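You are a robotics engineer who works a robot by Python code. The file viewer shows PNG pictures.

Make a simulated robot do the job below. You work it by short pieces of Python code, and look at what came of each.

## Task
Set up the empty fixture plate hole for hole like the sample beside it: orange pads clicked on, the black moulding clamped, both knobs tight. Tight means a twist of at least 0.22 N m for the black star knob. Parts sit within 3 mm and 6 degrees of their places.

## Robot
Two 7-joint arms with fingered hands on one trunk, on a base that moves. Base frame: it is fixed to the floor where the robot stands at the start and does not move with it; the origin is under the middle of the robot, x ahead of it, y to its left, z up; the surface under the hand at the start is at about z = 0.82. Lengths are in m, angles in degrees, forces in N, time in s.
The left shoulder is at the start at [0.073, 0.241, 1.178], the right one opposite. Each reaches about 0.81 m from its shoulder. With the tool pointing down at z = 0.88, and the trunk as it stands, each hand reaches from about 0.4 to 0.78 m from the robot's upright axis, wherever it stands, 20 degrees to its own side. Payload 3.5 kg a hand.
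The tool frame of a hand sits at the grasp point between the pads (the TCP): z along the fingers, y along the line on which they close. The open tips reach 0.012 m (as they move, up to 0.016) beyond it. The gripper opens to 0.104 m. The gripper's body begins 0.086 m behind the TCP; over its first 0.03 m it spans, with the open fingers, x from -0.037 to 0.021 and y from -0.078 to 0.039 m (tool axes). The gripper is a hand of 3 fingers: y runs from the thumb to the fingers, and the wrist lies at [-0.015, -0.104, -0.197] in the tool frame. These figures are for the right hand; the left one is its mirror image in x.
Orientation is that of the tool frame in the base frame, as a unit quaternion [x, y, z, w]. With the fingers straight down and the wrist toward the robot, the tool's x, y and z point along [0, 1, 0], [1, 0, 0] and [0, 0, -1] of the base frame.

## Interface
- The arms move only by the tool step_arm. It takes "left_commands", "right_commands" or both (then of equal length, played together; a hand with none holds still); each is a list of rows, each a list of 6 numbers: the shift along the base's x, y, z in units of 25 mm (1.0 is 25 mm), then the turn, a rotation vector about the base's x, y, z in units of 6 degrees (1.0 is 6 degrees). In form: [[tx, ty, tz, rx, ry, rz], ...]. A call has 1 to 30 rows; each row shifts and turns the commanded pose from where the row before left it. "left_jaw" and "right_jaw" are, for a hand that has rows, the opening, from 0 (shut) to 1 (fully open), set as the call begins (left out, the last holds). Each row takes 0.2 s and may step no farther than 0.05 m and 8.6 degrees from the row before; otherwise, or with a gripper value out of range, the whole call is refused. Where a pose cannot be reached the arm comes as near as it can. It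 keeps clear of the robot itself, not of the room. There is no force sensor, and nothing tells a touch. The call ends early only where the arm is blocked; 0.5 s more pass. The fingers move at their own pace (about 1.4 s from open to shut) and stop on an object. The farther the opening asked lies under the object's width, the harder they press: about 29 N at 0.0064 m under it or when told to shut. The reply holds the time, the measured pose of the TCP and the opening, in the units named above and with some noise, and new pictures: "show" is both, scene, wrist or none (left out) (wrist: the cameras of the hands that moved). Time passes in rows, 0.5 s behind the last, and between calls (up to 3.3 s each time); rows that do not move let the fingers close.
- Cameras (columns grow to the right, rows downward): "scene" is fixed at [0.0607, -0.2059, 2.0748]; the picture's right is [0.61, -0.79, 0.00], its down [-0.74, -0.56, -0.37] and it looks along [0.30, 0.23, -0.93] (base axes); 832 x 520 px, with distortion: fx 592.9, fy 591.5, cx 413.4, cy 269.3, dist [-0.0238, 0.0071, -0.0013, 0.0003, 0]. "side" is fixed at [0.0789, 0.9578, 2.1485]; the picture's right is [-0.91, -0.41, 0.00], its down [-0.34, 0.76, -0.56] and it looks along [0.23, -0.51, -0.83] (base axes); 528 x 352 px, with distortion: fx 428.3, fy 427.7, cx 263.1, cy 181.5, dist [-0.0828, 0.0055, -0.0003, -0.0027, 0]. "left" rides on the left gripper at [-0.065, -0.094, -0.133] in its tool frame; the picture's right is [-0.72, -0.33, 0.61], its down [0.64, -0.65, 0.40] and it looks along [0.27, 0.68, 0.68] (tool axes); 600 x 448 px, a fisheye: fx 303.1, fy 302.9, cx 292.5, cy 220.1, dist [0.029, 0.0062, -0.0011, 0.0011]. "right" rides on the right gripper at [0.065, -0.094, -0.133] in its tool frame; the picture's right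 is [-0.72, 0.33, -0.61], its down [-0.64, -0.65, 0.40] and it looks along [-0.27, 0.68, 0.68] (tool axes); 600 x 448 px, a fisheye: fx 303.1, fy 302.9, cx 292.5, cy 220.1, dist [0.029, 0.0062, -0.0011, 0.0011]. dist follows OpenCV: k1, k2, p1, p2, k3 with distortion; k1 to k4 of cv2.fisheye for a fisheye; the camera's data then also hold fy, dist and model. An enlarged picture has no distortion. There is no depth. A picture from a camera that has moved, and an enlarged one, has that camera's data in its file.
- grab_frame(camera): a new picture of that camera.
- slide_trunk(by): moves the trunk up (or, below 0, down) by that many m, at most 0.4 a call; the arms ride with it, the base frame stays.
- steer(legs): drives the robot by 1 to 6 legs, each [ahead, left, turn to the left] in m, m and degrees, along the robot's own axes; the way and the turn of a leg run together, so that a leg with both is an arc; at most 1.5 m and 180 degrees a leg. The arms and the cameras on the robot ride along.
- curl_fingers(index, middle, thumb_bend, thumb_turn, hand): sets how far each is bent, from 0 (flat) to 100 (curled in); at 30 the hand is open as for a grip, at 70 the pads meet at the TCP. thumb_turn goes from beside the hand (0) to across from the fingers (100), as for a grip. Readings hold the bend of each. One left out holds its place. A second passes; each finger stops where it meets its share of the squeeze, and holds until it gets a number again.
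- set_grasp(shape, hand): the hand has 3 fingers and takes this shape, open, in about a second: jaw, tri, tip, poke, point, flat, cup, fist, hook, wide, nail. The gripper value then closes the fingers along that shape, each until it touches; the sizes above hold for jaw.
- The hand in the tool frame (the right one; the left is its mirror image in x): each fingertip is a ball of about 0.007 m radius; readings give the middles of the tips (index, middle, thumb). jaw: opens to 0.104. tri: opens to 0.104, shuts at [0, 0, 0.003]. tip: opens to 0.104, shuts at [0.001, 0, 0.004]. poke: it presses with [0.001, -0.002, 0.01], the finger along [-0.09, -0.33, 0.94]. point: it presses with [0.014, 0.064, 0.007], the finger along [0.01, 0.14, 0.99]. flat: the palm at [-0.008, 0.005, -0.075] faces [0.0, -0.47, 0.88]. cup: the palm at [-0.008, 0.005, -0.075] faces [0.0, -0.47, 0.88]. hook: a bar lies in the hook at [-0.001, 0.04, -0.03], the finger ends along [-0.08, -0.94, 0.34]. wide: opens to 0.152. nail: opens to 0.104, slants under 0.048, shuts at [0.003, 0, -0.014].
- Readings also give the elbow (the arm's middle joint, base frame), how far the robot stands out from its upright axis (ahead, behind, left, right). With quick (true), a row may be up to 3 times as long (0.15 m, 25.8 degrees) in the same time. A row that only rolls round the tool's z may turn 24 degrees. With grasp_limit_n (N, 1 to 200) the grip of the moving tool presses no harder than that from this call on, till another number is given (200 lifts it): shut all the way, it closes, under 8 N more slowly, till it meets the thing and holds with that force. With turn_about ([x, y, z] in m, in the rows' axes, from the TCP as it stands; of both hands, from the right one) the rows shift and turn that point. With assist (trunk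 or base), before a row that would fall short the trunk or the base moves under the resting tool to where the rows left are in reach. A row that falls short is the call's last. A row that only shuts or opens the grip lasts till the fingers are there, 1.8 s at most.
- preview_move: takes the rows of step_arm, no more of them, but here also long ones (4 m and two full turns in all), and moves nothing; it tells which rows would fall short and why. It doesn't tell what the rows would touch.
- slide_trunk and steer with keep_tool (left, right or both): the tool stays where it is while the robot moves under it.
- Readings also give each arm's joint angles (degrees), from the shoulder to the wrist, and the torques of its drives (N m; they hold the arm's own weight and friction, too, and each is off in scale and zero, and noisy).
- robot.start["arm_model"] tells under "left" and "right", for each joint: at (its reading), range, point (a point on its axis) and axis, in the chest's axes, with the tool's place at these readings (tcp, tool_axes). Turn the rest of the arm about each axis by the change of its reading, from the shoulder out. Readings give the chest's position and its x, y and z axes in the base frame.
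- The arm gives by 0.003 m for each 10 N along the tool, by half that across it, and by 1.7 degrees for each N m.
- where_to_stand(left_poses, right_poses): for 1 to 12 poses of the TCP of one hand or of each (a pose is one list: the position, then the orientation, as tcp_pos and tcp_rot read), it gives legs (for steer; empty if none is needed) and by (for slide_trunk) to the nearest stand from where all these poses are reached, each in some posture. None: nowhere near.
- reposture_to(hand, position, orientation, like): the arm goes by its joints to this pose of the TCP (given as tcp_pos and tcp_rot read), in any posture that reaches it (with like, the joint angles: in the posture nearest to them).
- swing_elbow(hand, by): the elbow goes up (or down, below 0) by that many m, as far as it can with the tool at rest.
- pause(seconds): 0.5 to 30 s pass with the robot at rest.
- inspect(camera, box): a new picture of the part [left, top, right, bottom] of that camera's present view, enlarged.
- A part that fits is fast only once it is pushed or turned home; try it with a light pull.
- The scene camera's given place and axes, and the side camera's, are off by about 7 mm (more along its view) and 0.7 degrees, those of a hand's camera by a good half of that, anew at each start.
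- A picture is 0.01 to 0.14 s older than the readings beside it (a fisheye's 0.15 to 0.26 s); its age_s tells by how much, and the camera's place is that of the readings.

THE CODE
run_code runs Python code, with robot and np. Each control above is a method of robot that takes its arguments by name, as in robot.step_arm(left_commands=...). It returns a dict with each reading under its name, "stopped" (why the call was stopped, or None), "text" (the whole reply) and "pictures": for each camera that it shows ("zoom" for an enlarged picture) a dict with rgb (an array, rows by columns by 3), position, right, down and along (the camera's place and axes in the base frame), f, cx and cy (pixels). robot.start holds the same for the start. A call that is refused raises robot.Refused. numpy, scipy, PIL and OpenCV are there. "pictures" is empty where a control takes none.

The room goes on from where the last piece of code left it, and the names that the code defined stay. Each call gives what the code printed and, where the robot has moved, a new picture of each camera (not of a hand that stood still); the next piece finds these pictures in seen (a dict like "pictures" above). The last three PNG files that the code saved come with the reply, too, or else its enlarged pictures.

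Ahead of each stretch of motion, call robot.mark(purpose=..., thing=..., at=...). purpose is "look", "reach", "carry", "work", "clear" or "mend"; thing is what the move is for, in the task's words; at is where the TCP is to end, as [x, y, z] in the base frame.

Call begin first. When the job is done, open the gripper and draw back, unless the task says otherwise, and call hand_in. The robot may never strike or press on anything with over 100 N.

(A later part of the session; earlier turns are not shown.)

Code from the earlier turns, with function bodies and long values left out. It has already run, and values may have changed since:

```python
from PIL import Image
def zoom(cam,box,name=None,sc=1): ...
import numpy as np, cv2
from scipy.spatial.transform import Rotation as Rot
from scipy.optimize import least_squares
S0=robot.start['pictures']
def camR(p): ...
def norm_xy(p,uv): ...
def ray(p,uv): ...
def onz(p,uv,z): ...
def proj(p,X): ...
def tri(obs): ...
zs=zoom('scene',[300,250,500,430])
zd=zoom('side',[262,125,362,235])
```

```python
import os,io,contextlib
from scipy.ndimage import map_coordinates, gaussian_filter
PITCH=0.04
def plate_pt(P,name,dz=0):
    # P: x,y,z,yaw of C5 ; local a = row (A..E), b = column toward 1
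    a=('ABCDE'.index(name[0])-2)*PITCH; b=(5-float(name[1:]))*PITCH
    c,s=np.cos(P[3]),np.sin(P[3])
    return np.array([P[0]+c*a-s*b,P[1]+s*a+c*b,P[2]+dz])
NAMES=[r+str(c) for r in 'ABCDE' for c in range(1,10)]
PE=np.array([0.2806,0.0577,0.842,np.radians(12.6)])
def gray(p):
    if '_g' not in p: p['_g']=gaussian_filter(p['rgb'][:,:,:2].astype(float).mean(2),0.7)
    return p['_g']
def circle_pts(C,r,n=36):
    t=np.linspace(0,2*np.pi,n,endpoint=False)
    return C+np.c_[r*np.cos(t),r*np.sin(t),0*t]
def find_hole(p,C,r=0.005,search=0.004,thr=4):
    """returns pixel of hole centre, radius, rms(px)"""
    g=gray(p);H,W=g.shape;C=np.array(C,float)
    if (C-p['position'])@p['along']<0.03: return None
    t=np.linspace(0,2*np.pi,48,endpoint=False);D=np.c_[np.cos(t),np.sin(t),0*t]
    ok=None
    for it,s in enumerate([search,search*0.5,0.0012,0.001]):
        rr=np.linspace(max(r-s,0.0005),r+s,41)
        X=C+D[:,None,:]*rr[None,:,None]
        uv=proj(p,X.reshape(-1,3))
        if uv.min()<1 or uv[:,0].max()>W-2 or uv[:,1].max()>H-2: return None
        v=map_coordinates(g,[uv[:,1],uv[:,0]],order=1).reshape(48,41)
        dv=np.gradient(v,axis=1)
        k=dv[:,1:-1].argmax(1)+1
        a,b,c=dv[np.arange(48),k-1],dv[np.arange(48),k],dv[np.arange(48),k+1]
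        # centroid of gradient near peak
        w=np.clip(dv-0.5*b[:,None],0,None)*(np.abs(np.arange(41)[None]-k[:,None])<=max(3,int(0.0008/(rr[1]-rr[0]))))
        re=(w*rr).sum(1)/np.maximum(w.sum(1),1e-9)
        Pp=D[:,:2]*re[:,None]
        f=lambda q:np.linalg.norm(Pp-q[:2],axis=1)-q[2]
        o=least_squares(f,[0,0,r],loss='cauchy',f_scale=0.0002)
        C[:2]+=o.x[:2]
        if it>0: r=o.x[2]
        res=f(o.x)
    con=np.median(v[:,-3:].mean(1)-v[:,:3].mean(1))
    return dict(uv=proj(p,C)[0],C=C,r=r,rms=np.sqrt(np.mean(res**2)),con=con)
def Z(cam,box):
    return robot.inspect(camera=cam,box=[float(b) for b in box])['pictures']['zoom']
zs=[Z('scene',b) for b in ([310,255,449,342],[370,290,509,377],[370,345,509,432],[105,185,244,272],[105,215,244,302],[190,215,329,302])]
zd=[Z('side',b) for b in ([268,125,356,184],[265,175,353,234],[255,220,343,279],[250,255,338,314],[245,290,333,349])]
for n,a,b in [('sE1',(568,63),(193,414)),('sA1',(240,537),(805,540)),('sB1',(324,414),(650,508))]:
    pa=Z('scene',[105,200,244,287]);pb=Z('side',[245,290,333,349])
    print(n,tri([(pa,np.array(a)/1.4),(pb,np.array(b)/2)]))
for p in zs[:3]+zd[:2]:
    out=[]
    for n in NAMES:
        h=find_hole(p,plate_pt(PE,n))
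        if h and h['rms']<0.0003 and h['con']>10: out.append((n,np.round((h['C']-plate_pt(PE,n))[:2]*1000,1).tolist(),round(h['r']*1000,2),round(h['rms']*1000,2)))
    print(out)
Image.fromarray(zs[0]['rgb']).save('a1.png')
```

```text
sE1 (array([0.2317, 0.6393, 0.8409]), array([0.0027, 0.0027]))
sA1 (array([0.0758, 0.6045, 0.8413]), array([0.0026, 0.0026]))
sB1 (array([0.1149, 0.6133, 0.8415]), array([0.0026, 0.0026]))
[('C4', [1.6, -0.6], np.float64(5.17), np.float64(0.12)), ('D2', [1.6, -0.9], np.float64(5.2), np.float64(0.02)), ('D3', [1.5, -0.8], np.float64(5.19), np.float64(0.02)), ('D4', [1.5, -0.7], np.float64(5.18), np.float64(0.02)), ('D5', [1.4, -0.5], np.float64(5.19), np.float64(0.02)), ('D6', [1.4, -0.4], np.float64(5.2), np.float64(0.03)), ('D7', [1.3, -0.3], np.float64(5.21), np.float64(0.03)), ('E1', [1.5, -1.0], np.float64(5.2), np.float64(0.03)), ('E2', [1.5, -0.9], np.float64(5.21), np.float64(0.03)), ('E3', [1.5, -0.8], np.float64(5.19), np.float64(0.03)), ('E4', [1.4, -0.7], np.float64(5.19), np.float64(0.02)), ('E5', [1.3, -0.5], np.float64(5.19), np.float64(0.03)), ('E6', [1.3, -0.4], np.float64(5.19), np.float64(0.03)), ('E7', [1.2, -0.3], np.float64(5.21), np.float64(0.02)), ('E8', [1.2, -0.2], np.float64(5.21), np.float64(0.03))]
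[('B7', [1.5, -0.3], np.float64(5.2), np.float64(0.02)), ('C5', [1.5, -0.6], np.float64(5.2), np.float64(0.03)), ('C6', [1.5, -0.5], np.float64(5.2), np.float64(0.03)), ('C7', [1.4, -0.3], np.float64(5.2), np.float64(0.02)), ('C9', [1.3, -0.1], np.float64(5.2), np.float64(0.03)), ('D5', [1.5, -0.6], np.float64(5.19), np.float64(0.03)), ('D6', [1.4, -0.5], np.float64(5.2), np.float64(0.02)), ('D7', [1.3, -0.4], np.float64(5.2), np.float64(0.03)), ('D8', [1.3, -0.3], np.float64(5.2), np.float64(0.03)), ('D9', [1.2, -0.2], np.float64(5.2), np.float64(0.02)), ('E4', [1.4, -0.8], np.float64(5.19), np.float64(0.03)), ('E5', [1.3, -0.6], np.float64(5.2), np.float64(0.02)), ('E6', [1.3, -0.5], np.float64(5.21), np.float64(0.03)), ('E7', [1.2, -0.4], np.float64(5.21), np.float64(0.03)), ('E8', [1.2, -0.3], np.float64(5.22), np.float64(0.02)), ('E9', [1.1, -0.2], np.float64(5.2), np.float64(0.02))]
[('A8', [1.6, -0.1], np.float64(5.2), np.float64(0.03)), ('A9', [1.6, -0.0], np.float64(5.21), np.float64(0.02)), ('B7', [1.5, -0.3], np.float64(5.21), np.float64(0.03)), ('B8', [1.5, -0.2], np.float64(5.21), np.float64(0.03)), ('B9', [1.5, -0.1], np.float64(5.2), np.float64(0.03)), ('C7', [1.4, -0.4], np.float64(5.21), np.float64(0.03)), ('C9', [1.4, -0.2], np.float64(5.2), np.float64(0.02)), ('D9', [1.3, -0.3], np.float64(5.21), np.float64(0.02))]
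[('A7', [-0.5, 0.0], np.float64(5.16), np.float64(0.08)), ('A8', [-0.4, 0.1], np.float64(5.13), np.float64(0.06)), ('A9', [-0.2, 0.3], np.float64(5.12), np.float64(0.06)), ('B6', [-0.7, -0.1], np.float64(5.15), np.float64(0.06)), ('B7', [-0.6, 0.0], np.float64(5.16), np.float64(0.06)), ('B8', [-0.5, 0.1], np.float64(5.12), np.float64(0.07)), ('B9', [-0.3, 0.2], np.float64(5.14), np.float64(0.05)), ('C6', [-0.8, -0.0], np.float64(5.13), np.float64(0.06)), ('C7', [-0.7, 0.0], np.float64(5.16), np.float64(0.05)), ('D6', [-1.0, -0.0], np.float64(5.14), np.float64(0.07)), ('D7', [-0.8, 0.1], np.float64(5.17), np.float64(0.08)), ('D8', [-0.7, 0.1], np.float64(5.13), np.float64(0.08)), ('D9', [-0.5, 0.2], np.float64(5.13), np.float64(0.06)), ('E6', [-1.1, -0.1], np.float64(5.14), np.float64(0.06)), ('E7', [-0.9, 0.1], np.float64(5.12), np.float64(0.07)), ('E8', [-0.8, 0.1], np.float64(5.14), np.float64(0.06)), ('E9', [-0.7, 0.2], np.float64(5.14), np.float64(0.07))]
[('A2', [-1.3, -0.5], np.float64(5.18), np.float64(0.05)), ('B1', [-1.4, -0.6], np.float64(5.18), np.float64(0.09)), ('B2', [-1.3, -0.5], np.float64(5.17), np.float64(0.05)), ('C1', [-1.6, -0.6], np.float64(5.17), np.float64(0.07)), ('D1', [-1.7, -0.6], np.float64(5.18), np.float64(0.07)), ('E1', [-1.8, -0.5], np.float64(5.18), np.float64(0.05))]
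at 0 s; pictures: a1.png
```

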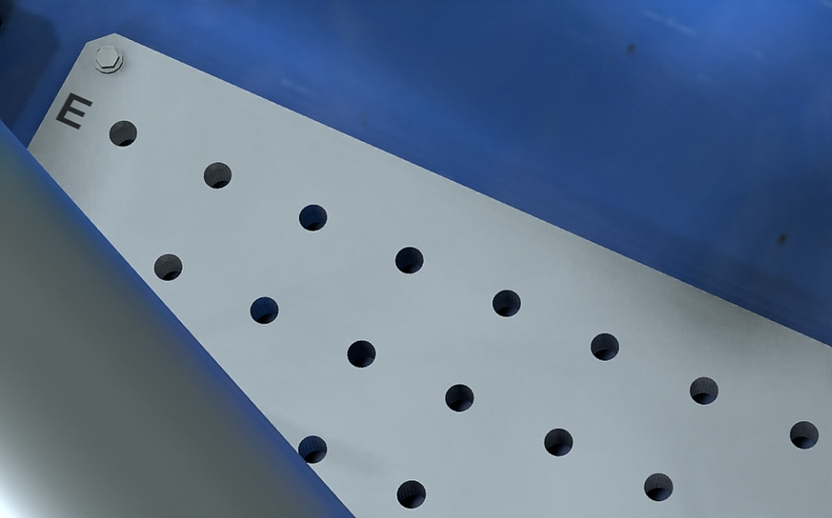

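```python
PS=np.array([0.1888,0.4658,0.8415,np.radians(12.6)])
CAL={k:np.zeros(6) for k in ['scene','side','left','right']}
def Z(cam,box):
    r=robot.inspect(camera=cam,box=[float(b) for b in box])
    p=r['pictures']['zoom'];p['cam']=cam;return p
def corr(p,cal=None):
    d=(CAL if cal is None else cal)[p['cam']]
    R=camR(p);R2=R@Rot.from_rotvec(d[3:]).as_matrix()
    q=dict(p);q['position']=np.array(p['position'])+R@d[:3];q['right'],q['down'],q['along']=R2.T
    return q
for p in zs:p['cam']='scene'
for p in zd:p['cam']='side'
for k in S0:S0[k]['cam']=k
OBS=[]
def add_holes(p,plates=('E','S'),search=0.004,rmsmax=0.00012,verbose=True):
    q=corr(p);out=[]
    for pl in plates:
        P=PE if pl=='E' else PS
        for n in NAMES:
            h=find_hole(q,plate_pt(P,n),r=0.0052,search=search)
            if h and h['rms']<rmsmax and h['con']>8 and abs(h['r']-0.0052)<0.0003:
                OBS.append(dict(cam=p['cam'],pos=np.array(p['position']),R=camR(p),n=norm_xy(p,h['uv'])[0],pl=pl,name=n,f=p['f']))
                out.append((pl+n,np.round((h['C']-plate_pt(P,n))[:2]*1000,1).tolist()))
    if verbose:print(p['cam'],out)
    return out
for p in zs+zd: add_holes(p,search=0.0045)
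zl=[Z('left',b) for b in ([500,270,600,380],[440,350,570,447])]
zr=[Z('right',b) for b in ([10,300,160,440],[130,340,280,447])]
Image.fromarray(zl[0]['rgb']).save('a1.png');Image.fromarray(zl[1]['rgb']).save('a2.png');Image.fromarray(zr[0]['rgb']).save('a3.png')
for p in zl:
    print({a:(b if a!='rgb' else b.shape) for a,b in p.items()})
    print([(n,proj(p,plate_pt(PE,n))[0].round().tolist()) for n in NAMES if 0<proj(p,plate_pt(PE,n))[0][0]<600 and 0<proj(p,plate_pt(PE,n))[0][1]<448])
```

```text
scene [('EC4', [1.6, -0.6]), ('ED2', [1.6, -0.9]), ('ED3', [1.5, -0.8]), ('ED4', [1.5, -0.7]), ('ED5', [1.4, -0.5]), ('ED6', [1.4, -0.4]), ('ED7', [1.3, -0.3]), ('EE1', [1.5, -1.0]), ('EE2', [1.5, -0.9]), ('EE3', [1.5, -0.8]), ('EE4', [1.4, -0.7]), ('EE5', [1.3, -0.5]), ('EE6', [1.3, -0.4]), ('EE7', [1.2, -0.3]), ('EE8', [1.2, -0.2])]
scene [('EB7', [1.5, -0.3]), ('EC5', [1.5, -0.6]), ('EC6', [1.5, -0.5]), ('EC7', [1.4, -0.3]), ('EC9', [1.3, -0.1]), ('ED5', [1.5, -0.6]), ('ED6', [1.4, -0.5]), ('ED7', [1.3, -0.4]), ('ED8', [1.3, -0.3]), ('ED9', [1.2, -0.2]), ('EE4', [1.4, -0.8]), ('EE5', [1.3, -0.6]), ('EE6', [1.3, -0.5]), ('EE7', [1.2, -0.4]), ('EE8', [1.2, -0.3]), ('EE9', [1.1, -0.2])]
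scene [('EA8', [1.6, -0.1]), ('EA9', [1.6, -0.0]), ('EB7', [1.5, -0.3]), ('EB8', [1.5, -0.2]), ('EB9', [1.5, -0.1]), ('EC7', [1.4, -0.4]), ('EC9', [1.4, -0.2]), ('ED9', [1.3, -0.3])]
scene [('SA1', [2.8, -0.2]), ('SB1', [2.7, -0.2]), ('SB2', [2.6, -0.1]), ('SE1', [2.4, -0.2]), ('SE2', [2.4, -0.1])]
scene [('SA1', [2.8, -0.2]), ('SA3', [2.7, 0.0]), ('SB1', [2.7, -0.2]), ('SB2', [2.6, -0.1])]
scene [('SD8', [2.0, 0.7]), ('SE7', [2.0, 0.6]), ('SE9', [1.8, 0.8])]
side [('EA7', [-0.5, 0.0]), ('EA8', [-0.4, 0.2]), ('EA9', [-0.2, 0.3]), ('EB6', [-0.7, -0.1]), ('EB7', [-0.6, 0.0]), ('EB8', [-0.5, 0.1]), ('EB9', [-0.3, 0.2]), ('EC6', [-0.8, -0.0]), ('EC7', [-0.7, 0.0]), ('ED6', [-1.0, -0.0]), ('ED7', [-0.8, 0.1]), ('ED8', [-0.7, 0.1]), ('ED9', [-0.5, 0.2]), ('EE6', [-1.1, -0.1]), ('EE7', [-0.9, 0.1]), ('EE8', [-0.8, 0.1]), ('EE9', [-0.7, 0.2])]
side [('EA2', [-1.3, -0.5]), ('EB1', [-1.4, -0.6]), ('EB2', [-1.3, -0.5]), ('EC1', [-1.6, -0.6]), ('ED1', [-1.7, -0.6]), ('EE1', [-1.8, -0.5])]
side [('SA7', [-1.6, 0.5]), ('SA8', [-1.5, 0.7]), ('SA9', [-1.4, 0.8]), ('SB9', [-1.5, 0.9]), ('SD8', [-1.8, 0.8]), ('SD9', [-1.8, 1.0]), ('SE6', [-2.2, 0.6]), ('SE7', [-2.1, 0.7]), ('SE9', [-1.8, 1.0])]
side [('SA3', [-2.2, 0.4]), ('SA4', [-2.1, 0.4]), ('SA7', [-1.7, 0.7]), ('SB3', [-2.3, 0.4]), ('SC4', [-2.4, 0.5]), ('SE3', [-2.7, 0.6]), ('SE6', [-2.3, 0.8])]
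side [('SA1', [-2.4, -0.0]), ('SA3', [-2.2, 0.2]), ('SA4', [-2.1, 0.3]), ('SB1', [-2.6, 0.1]), ('SB2', [-2.5, 0.2]), ('SB3', [-2.3, 0.3]), ('SD1', [-2.9, 0.2]), ('SD2', [-2.8, 0.3]), ('SE1', [-3.0, 0.3]), ('SE2', [-2.9, 0.4]), ('SE3', [-2.7, 0.5])]
{'position': array([0.3777, 0.0337, 1.1937]), 'right': array([-0.3257, -0.7195, -0.6133]), 'down': array([-0.6538,  0.6401, -0.4036]), 'along': array([ 0.683 ,  0.2695, -0.6788]), 'f': 656.1, 'cx': -530.4, 'cy': -58.1, 'age_s': 0.204, 'rgb': (600, 600, 3), 'cam': 'left'}
[('D7', [333.0, 402.0]), ('D8', [438.0, 309.0]), ('D9', [549.0, 212.0]), ('E5', [2.0, 443.0]), ('E6', [83.0, 366.0]), ('E7', [168.0, 286.0]), ('E8', [257.0, 203.0]), ('E9', [349.0, 116.0])]
{'position': array([0.3777, 0.0337, 1.1937]), 'right': array([-0.3257, -0.7195, -0.6133]), 'down': array([-0.6538,  0.6401, -0.4036]), 'along': array([ 0.683 ,  0.2695, -0.6788]), 'f': 363.2, 'cx': -179.2, 'cy': -179.2, 'age_s': 0.204, 'rgb': (600, 600, 3), 'cam': 'left'}
[('B5', [424.0, 404.0]), ('B6', [506.0, 346.0]), ('B7', [594.0, 284.0]), ('C2', [112.0, 411.0]), ('C3', [168.0, 366.0]), ('C4', [226.0, 319.0]), ('C5', [288.0, 269.0]), ('C6', [353.0, 217.0]), ('C7', [421.0, 162.0]), ('C8', [493.0, 104.0]), ('C9', [569.0, 42.0]), ('D2', [43.0, 301.0]), ('D3', [90.0, 260.0]), ('D4', [138.0, 217.0]), ('D5', [190.0, 172.0]), ('D6', [243.0, 125.0]), ('D7', [299.0, 76.0]), ('D8', [357.0, 24.0]), ('E3', [30.0, 178.0]), ('E4', [72.0, 139.0]), ('E5', [115.0, 98.0]), ('E6', [161.0, 56.0]), ('E7', [208.0, 11.0])]
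at 0 s; pictures: a1.png, a2.png, a3.png
```

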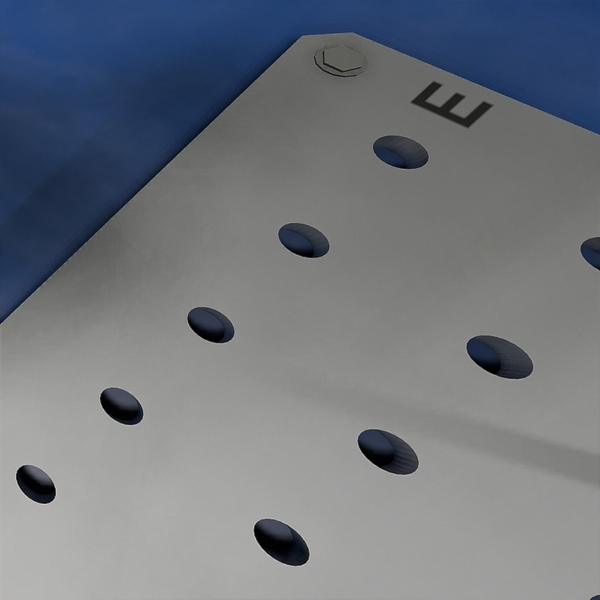

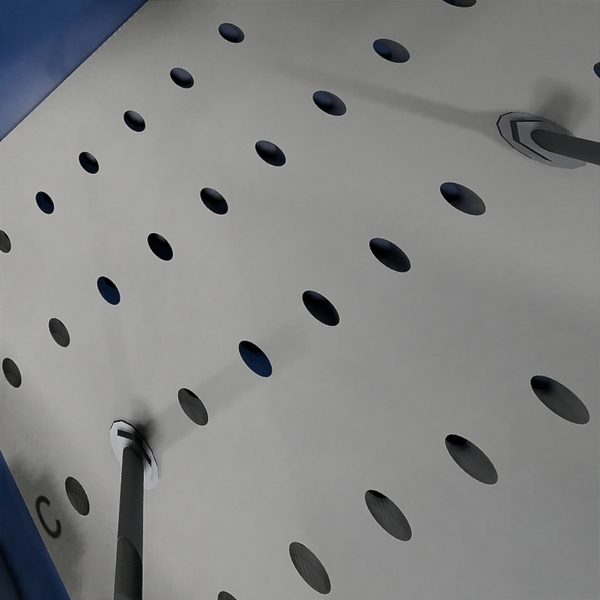

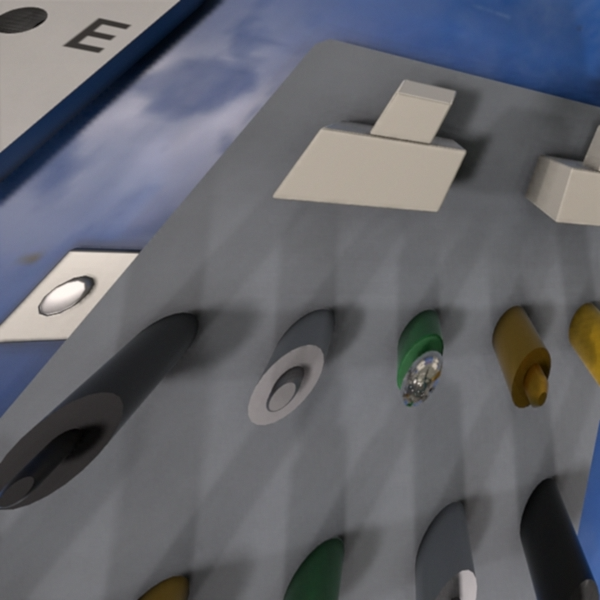

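```python
for p in zl:p['cam']='left'
print(onz(zl[0],[(400,152),(303,240),(499,357),(121,405)],0.842)-np.array([plate_pt(PE,n) for n in ['E9','E8','D8','E6']]))
off=(onz(zl[0],[(400,152),(303,240)],0.842)-np.array([plate_pt(PE,n) for n in ['E9','E8']])).mean(0)
PE0=PE.copy();PE[:3]+=off
for p in zl: add_holes(p,plates=('E',),rmsmax=0.0002)
PE=PE0
def show_tips(cam,r,hand,name,half=0.09):
    T=np.array(r[hand+'_tcp_pos']);R=Rot.from_quat(r[hand+'_tcp_rot']).as_matrix()
    tips=T+np.array(r[hand+'_fingertips'])@R.T
    c=proj(corr(S0[cam]),T)[0];w=70 if cam=='scene' else 44;h=44 if cam=='scene' else 29.5
    p=Z(cam,[c[0]-w,max(0,c[1]-h),c[0]+w,max(0,c[1]-h)+2*h]);q=corr(p)
    sc=1.4 if cam=='scene' else 2.2
    im=cv2.resize(p['rgb'],None,fx=sc,fy=sc,interpolation=cv2.INTER_CUBIC)
    for t in tips:
        u=(proj(q,t)[0]+0.5)*sc-0.5;rad=0.007*p['f']/np.linalg.norm(t-p['position'])*sc
        cv2.circle(im,tuple(np.int32(u)),int(rad),(255,0,0),1)
    Image.fromarray(im).save(name);return p
show_tips('scene',robot.start,'left','a1.png');show_tips('side',robot.start,'left','a2.png');show_tips('side',robot.start,'right','a3.png');
```

```text
[[-0.0134  0.0003  0.    ]
 [-0.0131 -0.0001  0.    ]
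 [-0.0129  0.0001  0.    ]
 [-0.0125 -0.0009  0.    ]]
left [('ED6', [0.8, -0.6]), ('ED7', [0.7, -0.4]), ('ED8', [0.5, -0.1]), ('EE6', [0.7, -0.8]), ('EE7', [0.5, -0.6]), ('EE8', [0.2, -0.3]), ('EE9', [-0.0, 0.1])]
left [('EB4', [1.2, -0.3]), ('EB5', [1.1, -0.3]), ('EC1', [1.5, -0.4]), ('EC3', [1.3, -0.6]), ('EC4', [1.2, -0.6]), ('EC5', [1.1, -0.5]), ('EC6', [1.0, -0.4]), ('EC7', [0.8, -0.2]), ('ED2', [1.5, -0.8]), ('ED3', [1.3, -0.8]), ('ED4', [1.2, -0.8]), ('ED5', [1.0, -0.8]), ('ED6', [0.9, -0.6]), ('ED7', [0.7, -0.4]), ('ED8', [0.5, -0.1]), ('EE3', [1.3, -1.1]), ('EE4', [1.1, -1.1]), ('EE5', [0.9, -1.0]), ('EE6', [0.7, -0.9]), ('EE7', [0.5, -0.6])]
at 0 s; pictures: a1.png, a2.png, a3.png
```

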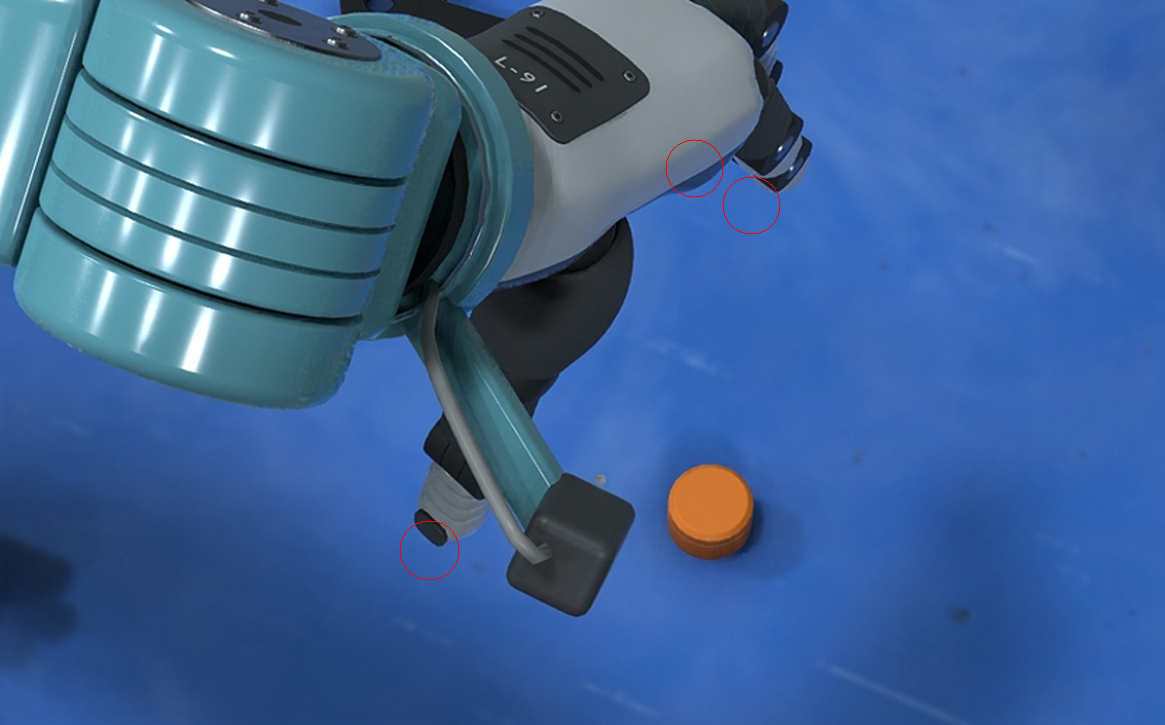

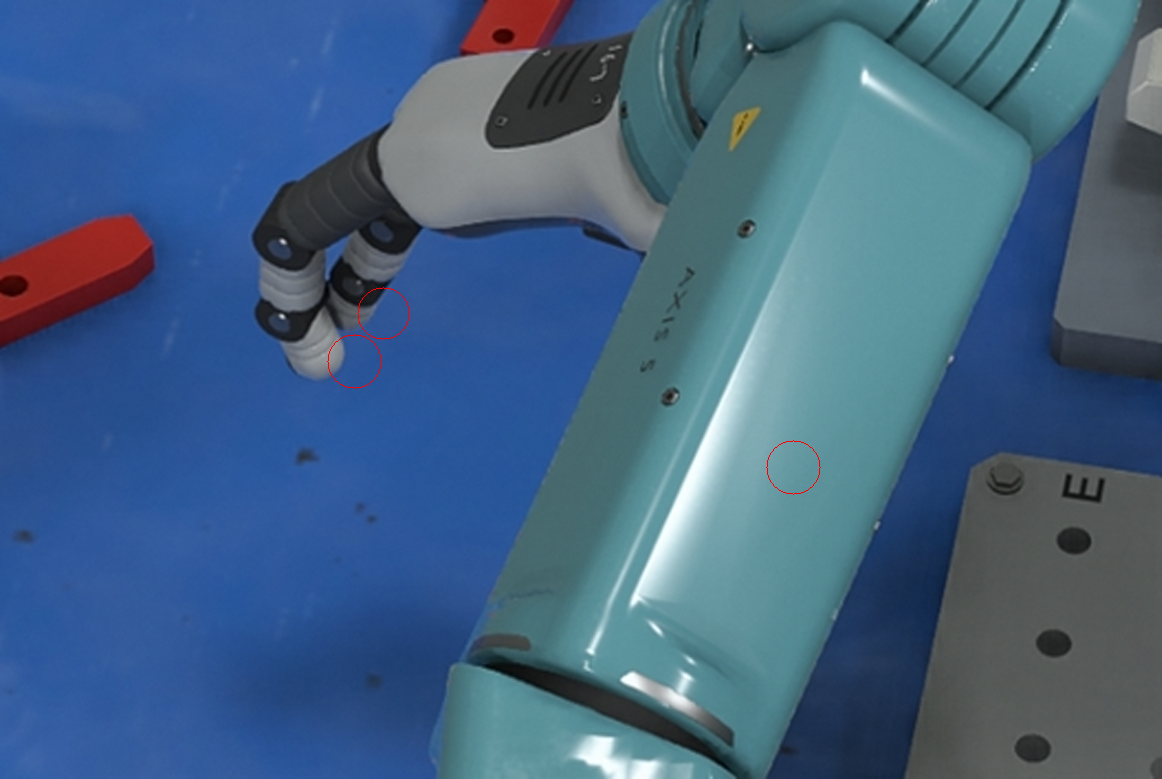

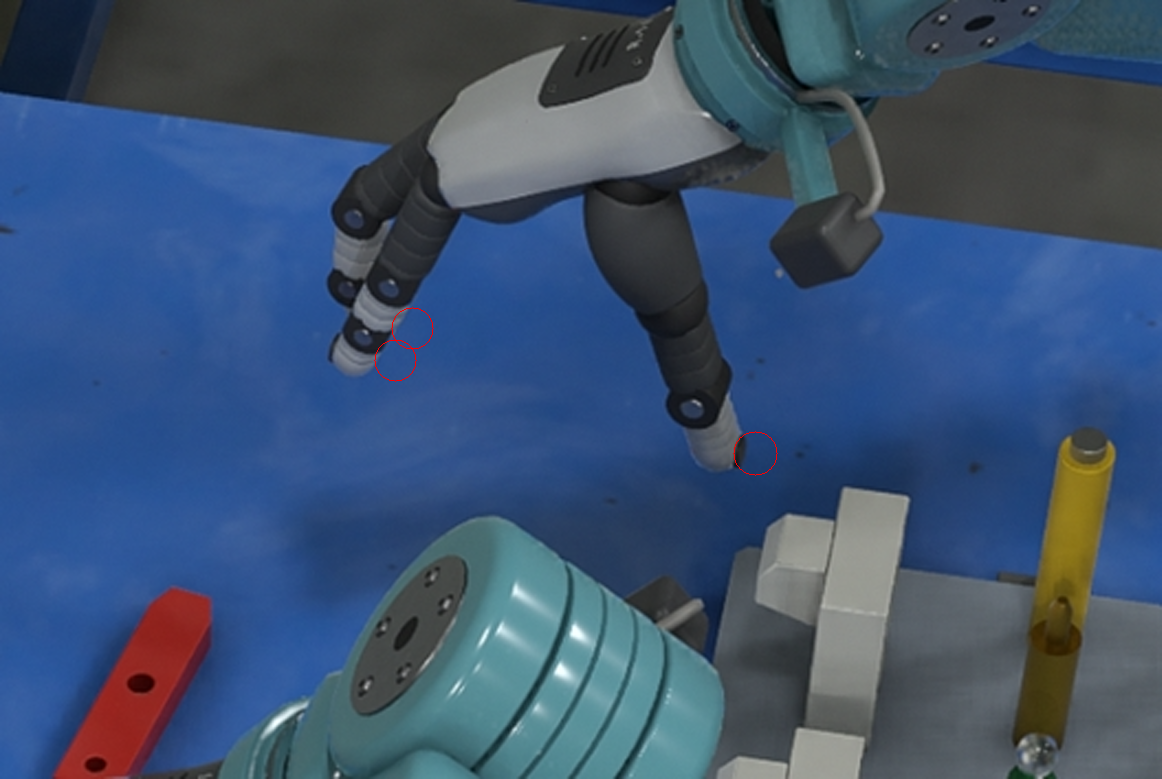

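```python
TIPOBS=[]
def tips_world(r,hand):
    T=np.array(r[hand+'_tcp_pos']);R=Rot.from_quat(r[hand+'_tcp_rot']).as_matrix()
    return T+np.array(r[hand+'_fingertips'])@R.T
pa=show_tips('scene',robot.start,'left','t.png');pb=show_tips('side',robot.start,'left','t.png');pc=show_tips('side',robot.start,'right','t.png')
tl=tips_world(robot.start,'left');tr=tips_world(robot.start,'right')
for p,uv,X,sc in [(pa,(447,518),tl[2],1.4),(pb,(316,353),tl[1],2.2),(pc,(353,354),tr[0],2.2),(pc,(716,449),tr[2],2.2)]:
    TIPOBS.append(dict(cam=p['cam'],pos=np.array(p['position']),R=camR(p),n=norm_xy(p,np.array(uv)/sc)[0],X=X,sig=0.0012))
def bundle(verbose=True):
    global PE,PS
    cams=['scene','side','left','right']
    # per-picture pose noise for hand cameras
    keys={};
    for o in OBS:
        if o['cam'] in('left','right'): keys.setdefault((o['cam'],)+tuple(np.round(o['pos'],4)),len(keys))
    nk=len(keys)
    ci=np.array([cams.index(o['cam']) for o in OBS]);pos=np.array([o['pos'] for o in OBS]);RR=np.array([o['R'] for o in OBS]);nn=np.array([o['n'] for o in OBS])
    ki=np.array([keys.get((o['cam'],)+tuple(np.round(o['pos'],4)),nk) for o in OBS])
    ab=np.array([[('ABCDE'.index(o['name'][0])-2)*PITCH,(5-float(o['name'][1:]))*PITCH] for o in OBS]);isS=np.array([o['pl']=='S' for o in OBS])
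    dd=np.c_[nn,np.ones(len(nn))];dd/=np.linalg.norm(dd,axis=1)[:,None]
    def f(x):
        cal=x[:24].reshape(4,6);pe=x[24:28];ps=np.r_[x[28:30],x[26],x[30]];pn=np.vstack([x[31:].reshape(nk,6),np.zeros(6)])
        P=np.where(isS[:,None],ps,pe);c,s=np.cos(P[:,3]),np.sin(P[:,3])
        X=np.c_[P[:,0]+c*ab[:,0]-s*ab[:,1],P[:,1]+s*ab[:,0]+c*ab[:,1],P[:,2]]
        d=cal[ci]+pn[ki]
        Xc=np.einsum('nji,nj->ni',RR,X-pos)-d[:,:3]
        Xc=Rot.from_rotvec(d[:,3:]).inv().apply(Xc)
        r=[(np.cross(Xc,dd)/0.0001).ravel()]
        for o in TIPOBS:
            d=cal[cams.index(o['cam'])];Xc=Rot.from_rotvec(d[3:]).inv().apply(o['R'].T@(o['X']-o['pos'])-d[:3]);v=np.r_[o['n'],1];v/=np.linalg.norm(v)
            r.append(np.cross(Xc,v)/o['sig'])
        sig=np.array([[.006,.006,.009]+[.009]*3]*2+[[.003]*3+[.005]*3]*2)
        r.append((cal/sig).ravel());r.append((pn[:nk]/([.0003]*3+[.001]*3)).ravel())
        return np.concatenate(r)
    x0=np.r_[np.concatenate([CAL[c] for c in cams]),PE,PS[[0,1,3]],np.zeros(6*nk)]
    o=least_squares(f,x0,x_scale=0.001,loss='soft_l1',f_scale=3)
    x=o.x
    for i,c in enumerate(cams):CAL[c]=x[6*i:6*i+6].copy()
    PE=x[24:28].copy();PS=np.r_[x[28:30],x[26],x[30]]
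    cov=np.linalg.inv(o.jac.T@o.jac);sd=np.sqrt(np.diag(cov))
    if verbose:
        for i,c in enumerate(cams):print(c,(CAL[c][:3]*1000).round(2),np.degrees(CAL[c][3:]).round(2),'sd',(sd[6*i:6*i+3]*1000).round(1))
        print('PE',PE,np.degrees(PE[3]),'sd',sd[24:28]*1000,'PS',PS,np.degrees(PS[3]))
        print('rms mm',np.sqrt(np.mean(o.fun[:3*len(OBS)]**2)*3)*0.1,'n',len(OBS))
        for k,i in keys.items(): print('  ',k[0],np.array(k[1:]),(x[31+6*i:34+6*i]*1000).round(2),np.degrees(x[34+6*i:37+6*i]).round(2))
bundle()
```

```text
scene [-4.01  7.41 -6.25] [-0.13 -0.05  0.2 ] sd [1.4 1.3 1.1]
side [-3.28 -1.62 -2.08] [-0.11  0.45  0.22] sd [2.8 0.8 1.4]
left [-0.86 -0.03 -0.81] [ 0.33 -0.01 -0.39] sd [1.3 0.8 1.2]
right [-0.  0. -0.] [ 0. -0. -0.] sd [3. 3. 3.]
PE [0.2699 0.0553 0.8408 0.2163] 12.395028252951839 sd [0.8118 1.0396 1.1788 2.3715] PS [0.1799 0.4657 0.8408 0.2161] 12.381105267589561
rms mm 0.05940861052540543 n 128
   left [0.3777 0.0337 1.1937] [-0.01 -0.   -0.01] [ 0.01 -0.   -0.01]
at 0 s; pictures: t.png
```

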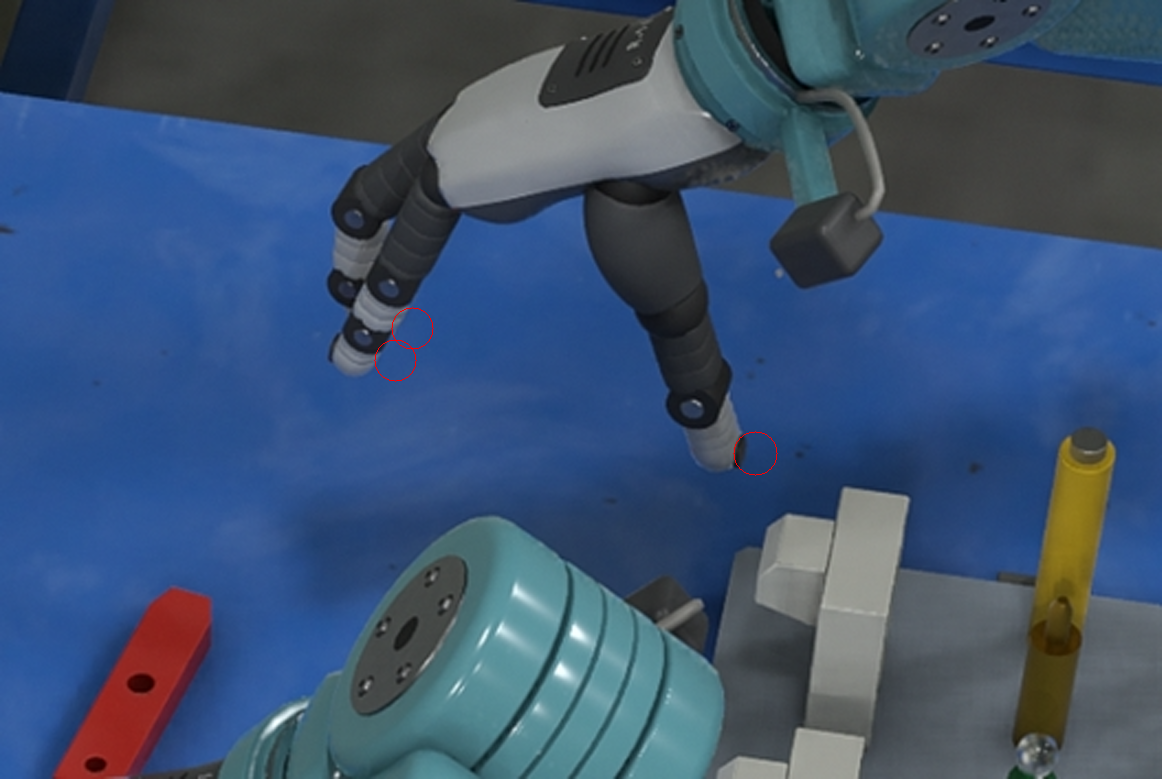

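```python
def loc(X,P=None):
    P=PE if P is None else P
    c,s=np.cos(P[3]),np.sin(P[3]);d=np.array(X)-P[:3]
    return np.stack([c*d[...,0]+s*d[...,1],-s*d[...,0]+c*d[...,1],d[...,2]],-1)
def wor(L,P=None):
    P=PE if P is None else P
    c,s=np.cos(P[3]),np.sin(P[3]);d=np.array(L,float)
    return np.stack([c*d[...,0]-s*d[...,1],s*d[...,0]+c*d[...,1],d[...,2]],-1)+P[:3]
def px(uv,sc): return (np.array(uv,float)+0.5)/sc-0.5
ra=Z('scene',[465,345,604,432]);rb=Z('scene',[465,395,604,482]);rc=Z('side',[285,72,373,131])
def T2(n,pa,a,sa,pb,b,sb,P=None):
    X,res=tri([(corr(pa),px(a,sa)),(corr(pb),px(b,sb))]);print(n,X,(loc(X,P)*1000).round(1),(res[0]*1000).round(2));return X
for n,p,a,b in [('black1 tip',ra,(275,371),(531,515)),('black1 sh',ra,(268,381),(526,546)),('grey1 tip',ra,(433,468),(536,473)),('grey1 sh',ra,(429,474),(534,487)),('green1 ball',ra,(606,549),(552,372)),('gold1 tip',ra,(804,616),(577,219)),('gold1 sh',ra,(791,625),(572,257)),('yel',ra,(1020,685),(605,57)),('grey2 tip',ra,(167,619),(714,607)),('grey2 sh',ra,(165,622),(710,621)),('gold2 tip',rb,(356,272),(738,452)),('gold2 sh',rb,(347,281),(733,487)),('green2',rb,(518,366),(741,400)),('grey3 tip',rb,(694,448),(755,298)),('grey3 sh',rb,(690,451),(751,312)),('black2 tip',rb,(904,525),(781,138)),('black2 sh',rb,(891,529),(776,168)),
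 ('blk1 top back-left',ra,(388,186),(356,482)),('blk1 top front-left',ra,(416,106),(290,476)),('blk1 top front-right',ra,(628,198),(312,347)),('blk1 top back-right',ra,(599,277),(378,355)),('blk1 bot back-left',ra,(351,235),(339,616)),
 ('nose1 top rear-left',ra,(477,130),(295,437)),('nose1 top rear-right',ra,(571,168),(302,381)),('nose1 top fr left',ra,(503,69),(247,432)),('nose tip left',ra,(506,59),(223,441)),
 ('blk2 top back-left',ra,(812,375),(403,233)),('blk2 top front-left',ra,(841,294),(338,224)),('blk2 bot back-left',ra,(758,415),(388,352)),
 ('rack corner',rb,(19,283),(786,748)),('rack corner2',rb,(901,691),(845,254))]:
    T2(n,p,a,1.4,rc,b,2.2)
print('sample')
sa=Z('scene',[105,200,244,287]);sb=Z('side',[245,290,333,349])
for n,a,b in [('ball',(303,540),(841,342)),('heel tip',(306,191),(510,407)),('gold tip',(648,188),(407,69)),('knob top',(400,213),(541,224)),('bar rear D',(300,146),(460,441)),('bar rear B',(254,211),(547,454)),('mould corner',(473,459),(730,163)),('lug',(663,206),(405,82))]:
    T2(n,sa,a,1.4,sb,b,2,PS)
```

```text
black1 tip [ 0.318  -0.2106  0.9055] [ -10.1 -270.1   64.7] 0.28
black1 sh [ 0.318  -0.2107  0.8919] [ -10.2 -270.1   51.1] 0.13
grey1 tip [ 0.3279 -0.2544  0.8777] [  -9.8 -314.9   36.9] 0.05
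grey1 sh [ 0.3277 -0.2547  0.8711] [ -10.1 -315.1   30.3] 0.14
green1 ball [ 0.3374 -0.2983  0.8771] [ -10.  -359.8   36.3] 0.28
gold1 tip [ 0.347  -0.342   0.9007] [ -10.  -404.6   59.9] 0.42
gold1 sh [ 0.347  -0.3425  0.884 ] [ -10.1 -405.1   43.2] 0.09
yel [ 0.3566 -0.3864  0.9281] [ -10.1 -450.    87.3] 0.24
grey2 tip [ 0.2595 -0.2234  0.8776] [ -70.  -270.    36.8] 0.07
grey2 sh [ 0.2598 -0.2235  0.871 ] [ -69.8 -270.1   30.2] 0.06
gold2 tip [ 0.2695 -0.2675  0.8993] [ -69.7 -315.1   58.5] 0.03
gold2 sh [ 0.269  -0.2677  0.884 ] [ -70.3 -315.2   43.2] 0.29
green2 [ 0.2789 -0.3115  0.8767] [ -70.  -360.2   35.9] 0.04
grey3 tip [ 0.2882 -0.3547  0.8782] [ -70.2 -404.4   37.4] 0.18
grey3 sh [ 0.2885 -0.3552  0.8714] [ -70.  -404.9   30.6] 0.26
black2 tip [ 0.2979 -0.3991  0.905 ] [ -70.2 -449.8   64.2] 0.38
black2 sh [ 0.2978 -0.3992  0.8922] [ -70.4 -449.9   51.4] 0.09
blk1 top back-left [ 0.373  -0.2073  0.8997] [  44.2 -278.6   58.9] 0.19
blk1 top front-left [ 0.393  -0.2017  0.8996] [  65.  -277.5   58.8] 0.37
blk1 top front-right [ 0.4053 -0.2553  0.9003] [  65.6 -332.5   59.5] 0.05
blk1 top back-right [ 0.385  -0.2602  0.9005] [  44.7 -332.8   59.7] 0.14
blk1 bot back-left [ 0.3726 -0.2067  0.84  ] [  44.  -278.    -0.8] 0.31
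nose1 top rear-left [ 0.397  -0.2169  0.9005] [  65.6 -293.1   59.7] 0.23
nose1 top rear-right [ 0.4031 -0.2403  0.9003] [  66.6 -317.3   59.5] 0.07
nose1 top fr left [ 0.4125 -0.2136  0.9001] [  81.5 -293.2   59.3] 1.31
nose tip left [ 0.4184 -0.2129  0.8934] [  87.5 -293.8   52.6] 0.05
blk2 top back-left [ 0.3959 -0.3136  0.9009] [  43.8 -387.3   60.1] 0.14
blk2 top front-left [ 0.4164 -0.3088  0.9011] [  64.8 -387.    60.3] 0.09
blk2 bot back-left [ 0.3947 -0.3127  0.8492] [  42.8 -386.2    8.4] 0.37
rack corner [ 0.2262 -0.2056  0.8467] [ -98.7 -245.5    5.9] 0.76
rack corner2 [ 0.2763 -0.4293  0.8374] [ -97.8 -474.6   -3.4] 2.42
sample
ball [0.0762 0.5658 0.8792] [-79.8 120.   38.5] 0.05
heel tip [0.1456 0.622  0.9063] [  0.1 160.   65.5] 0.11
gold tip [0.2017 0.5525 0.9026] [39.9 80.1 61.8] 0.11
knob top [0.1542 0.5832 0.9268] [  0.1 120.2  86. ] 0.05
bar rear D [0.154  0.6342 0.9048] [ 10.8 170.1  64. ] 0.06
bar rear B [0.1332 0.6288 0.906 ] [-10.7 169.3  65.2] 0.06
mould corner [0.1182 0.5386 0.8926] [-44.6  84.4  51.8] 0.68
lug [0.2018 0.5524 0.8919] [40.  79.9 51.1] 0.2
at 0 s; pictures: 048_zoom.png, 049_zoom.png, 050_zoom.png
```

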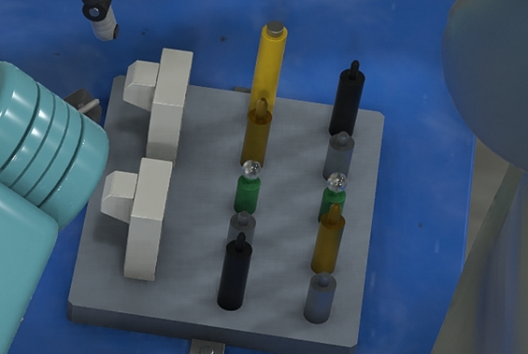

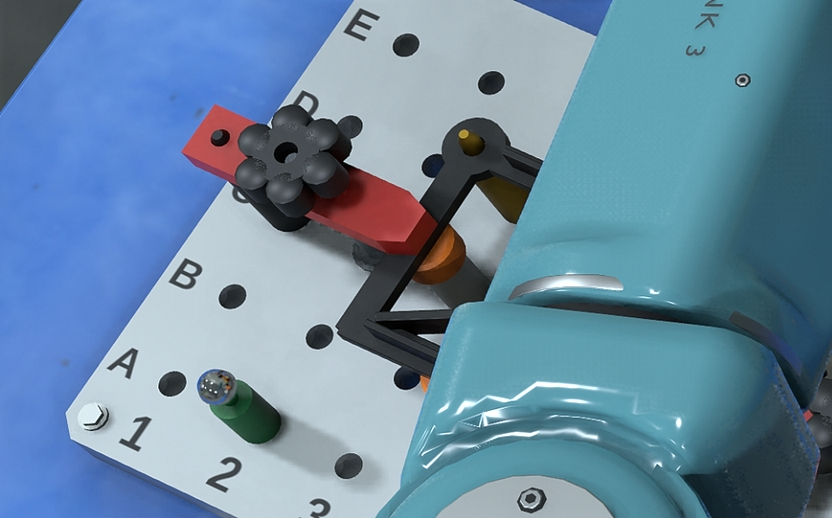

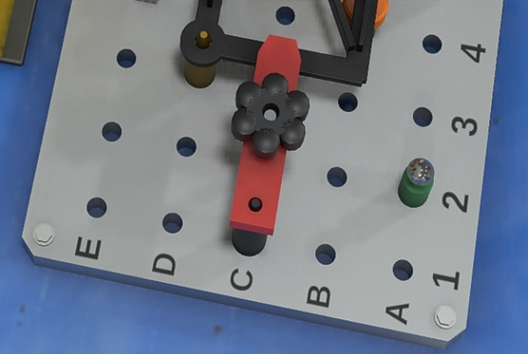

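```python
def hl(name): return np.array([('ABCDE'.index(name[0])-2)*PITCH,(5-float(name[1:]))*PITCH,0])
def draw(p,curves,sc=2,name=None,crop=None):
    q=corr(p);im=cv2.resize(p['rgb'],None,fx=sc,fy=sc,interpolation=cv2.INTER_CUBIC)
    for c in curves:
        col=(255,0,255)
        if isinstance(c,tuple):c,col=c
        u=(proj(q,c)+0.5)*sc-0.5
        cv2.polylines(im,[np.int32(np.clip(u,-1e4,1e4)*16)],True,col,1,cv2.LINE_AA,4)
    if crop: im=im[crop[1]:crop[3],crop[0]:crop[2]]
    if name:Image.fromarray(im).save(name)
    return im
def circ(L,r,z,P=None): return circle_pts(wor(np.array(L)+[0,0,z],P),r)
def rect(a0,a1,b0,b1,z,P=None): return wor([[a0,b0,z],[a1,b0,z],[a1,b1,z],[a0,b1,z]],P)
cv=[]
for n,hs in [('C3',[0,.032]),('C7',[0,.032]),('B4',[0,.032]),('D3',[0,.045]),('B7',[0,.045]),('C1',[0,.053]),('C9',[0,.053]),('A2',[0,.03]),('E8',[0,.03]),('C5',[0,.086])]:
    for h in hs:cv.append(circ(hl(n),0.008,h,PS))
for n in ['C3','C7','B4']: cv.append((circ(hl(n),0.0105,0.045,PS),(0,255,0)))
for z in (0,0.062):
    cv.append(rect(0.0695,0.0905,0.02-0.0275,0.02+0.0275,z,PS));cv.append(rect(-0.0695,-0.0905,-0.02-0.0275,-0.02+0.0275,z,PS))
sm=Z('side',[250,255,338,314]);st=Z('side',[255,220,343,279])
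draw(sm,cv,2.2,'a1.png');draw(st,cv,2.2,'a2.png');draw(sb,cv,2.2,'a3.png')
YAW0=np.degrees(PE[3])
def Rdown(yaw,tilt=0):
    # yaw (deg, in plate frame): direction of tool y ; tilt: fingers lean toward +y
    R0=np.array([[0,1,0],[1,0,0],[0,0,-1.]]).T
    return Rot.from_euler('z',yaw+np.degrees(PE[3]),degrees=True)*Rot.from_euler('y',-tilt,degrees=True)*Rot.from_matrix(R0)
def pose(L,yaw,tilt=0): return [float(v) for v in np.r_[wor(L),Rdown(yaw,tilt).as_quat()]]
ps=[pose([-.07,-.27,.02],0),pose([-.07,-.45,.04],0),pose([.055,-.415,.05],0),pose([-.08,.12,.02],30),pose([0,.16,.04],30),pose([0.08,-.12,.02],0),pose([-.08,-.02,.05],0)]
r=robot.where_to_stand(right_poses=ps);print(r['text'])
for n,L,h in [('pad2',[.524,-.104,-.01],'left'),('knob2',[.521,-.255,-.01],'right'),('pad3',[.439,-.623,-.01],'right'),('mould',[.471,.122,0],'left')]:
    r=robot.where_to_stand(**{h+'_poses':[pose(L,-12)]});print(n,r['text'])
```

```text
legs: [[-0.15, 0.0, 0.0]]
by: 0.0
pad2 legs: [[0.0, 0.0, -60.0]]
by: 0.0
knob2 legs: [[0.0, 0.0, 60.0]]
by: 0.0
pad3 legs: [[0.075, -0.3, 0.0], [0.0, 0.0, 30.0]]
by: 0.0
mould legs: []
by: -0.2
at 0 s; pictures: scene, side, a1.png, a2.png, a3.png
```

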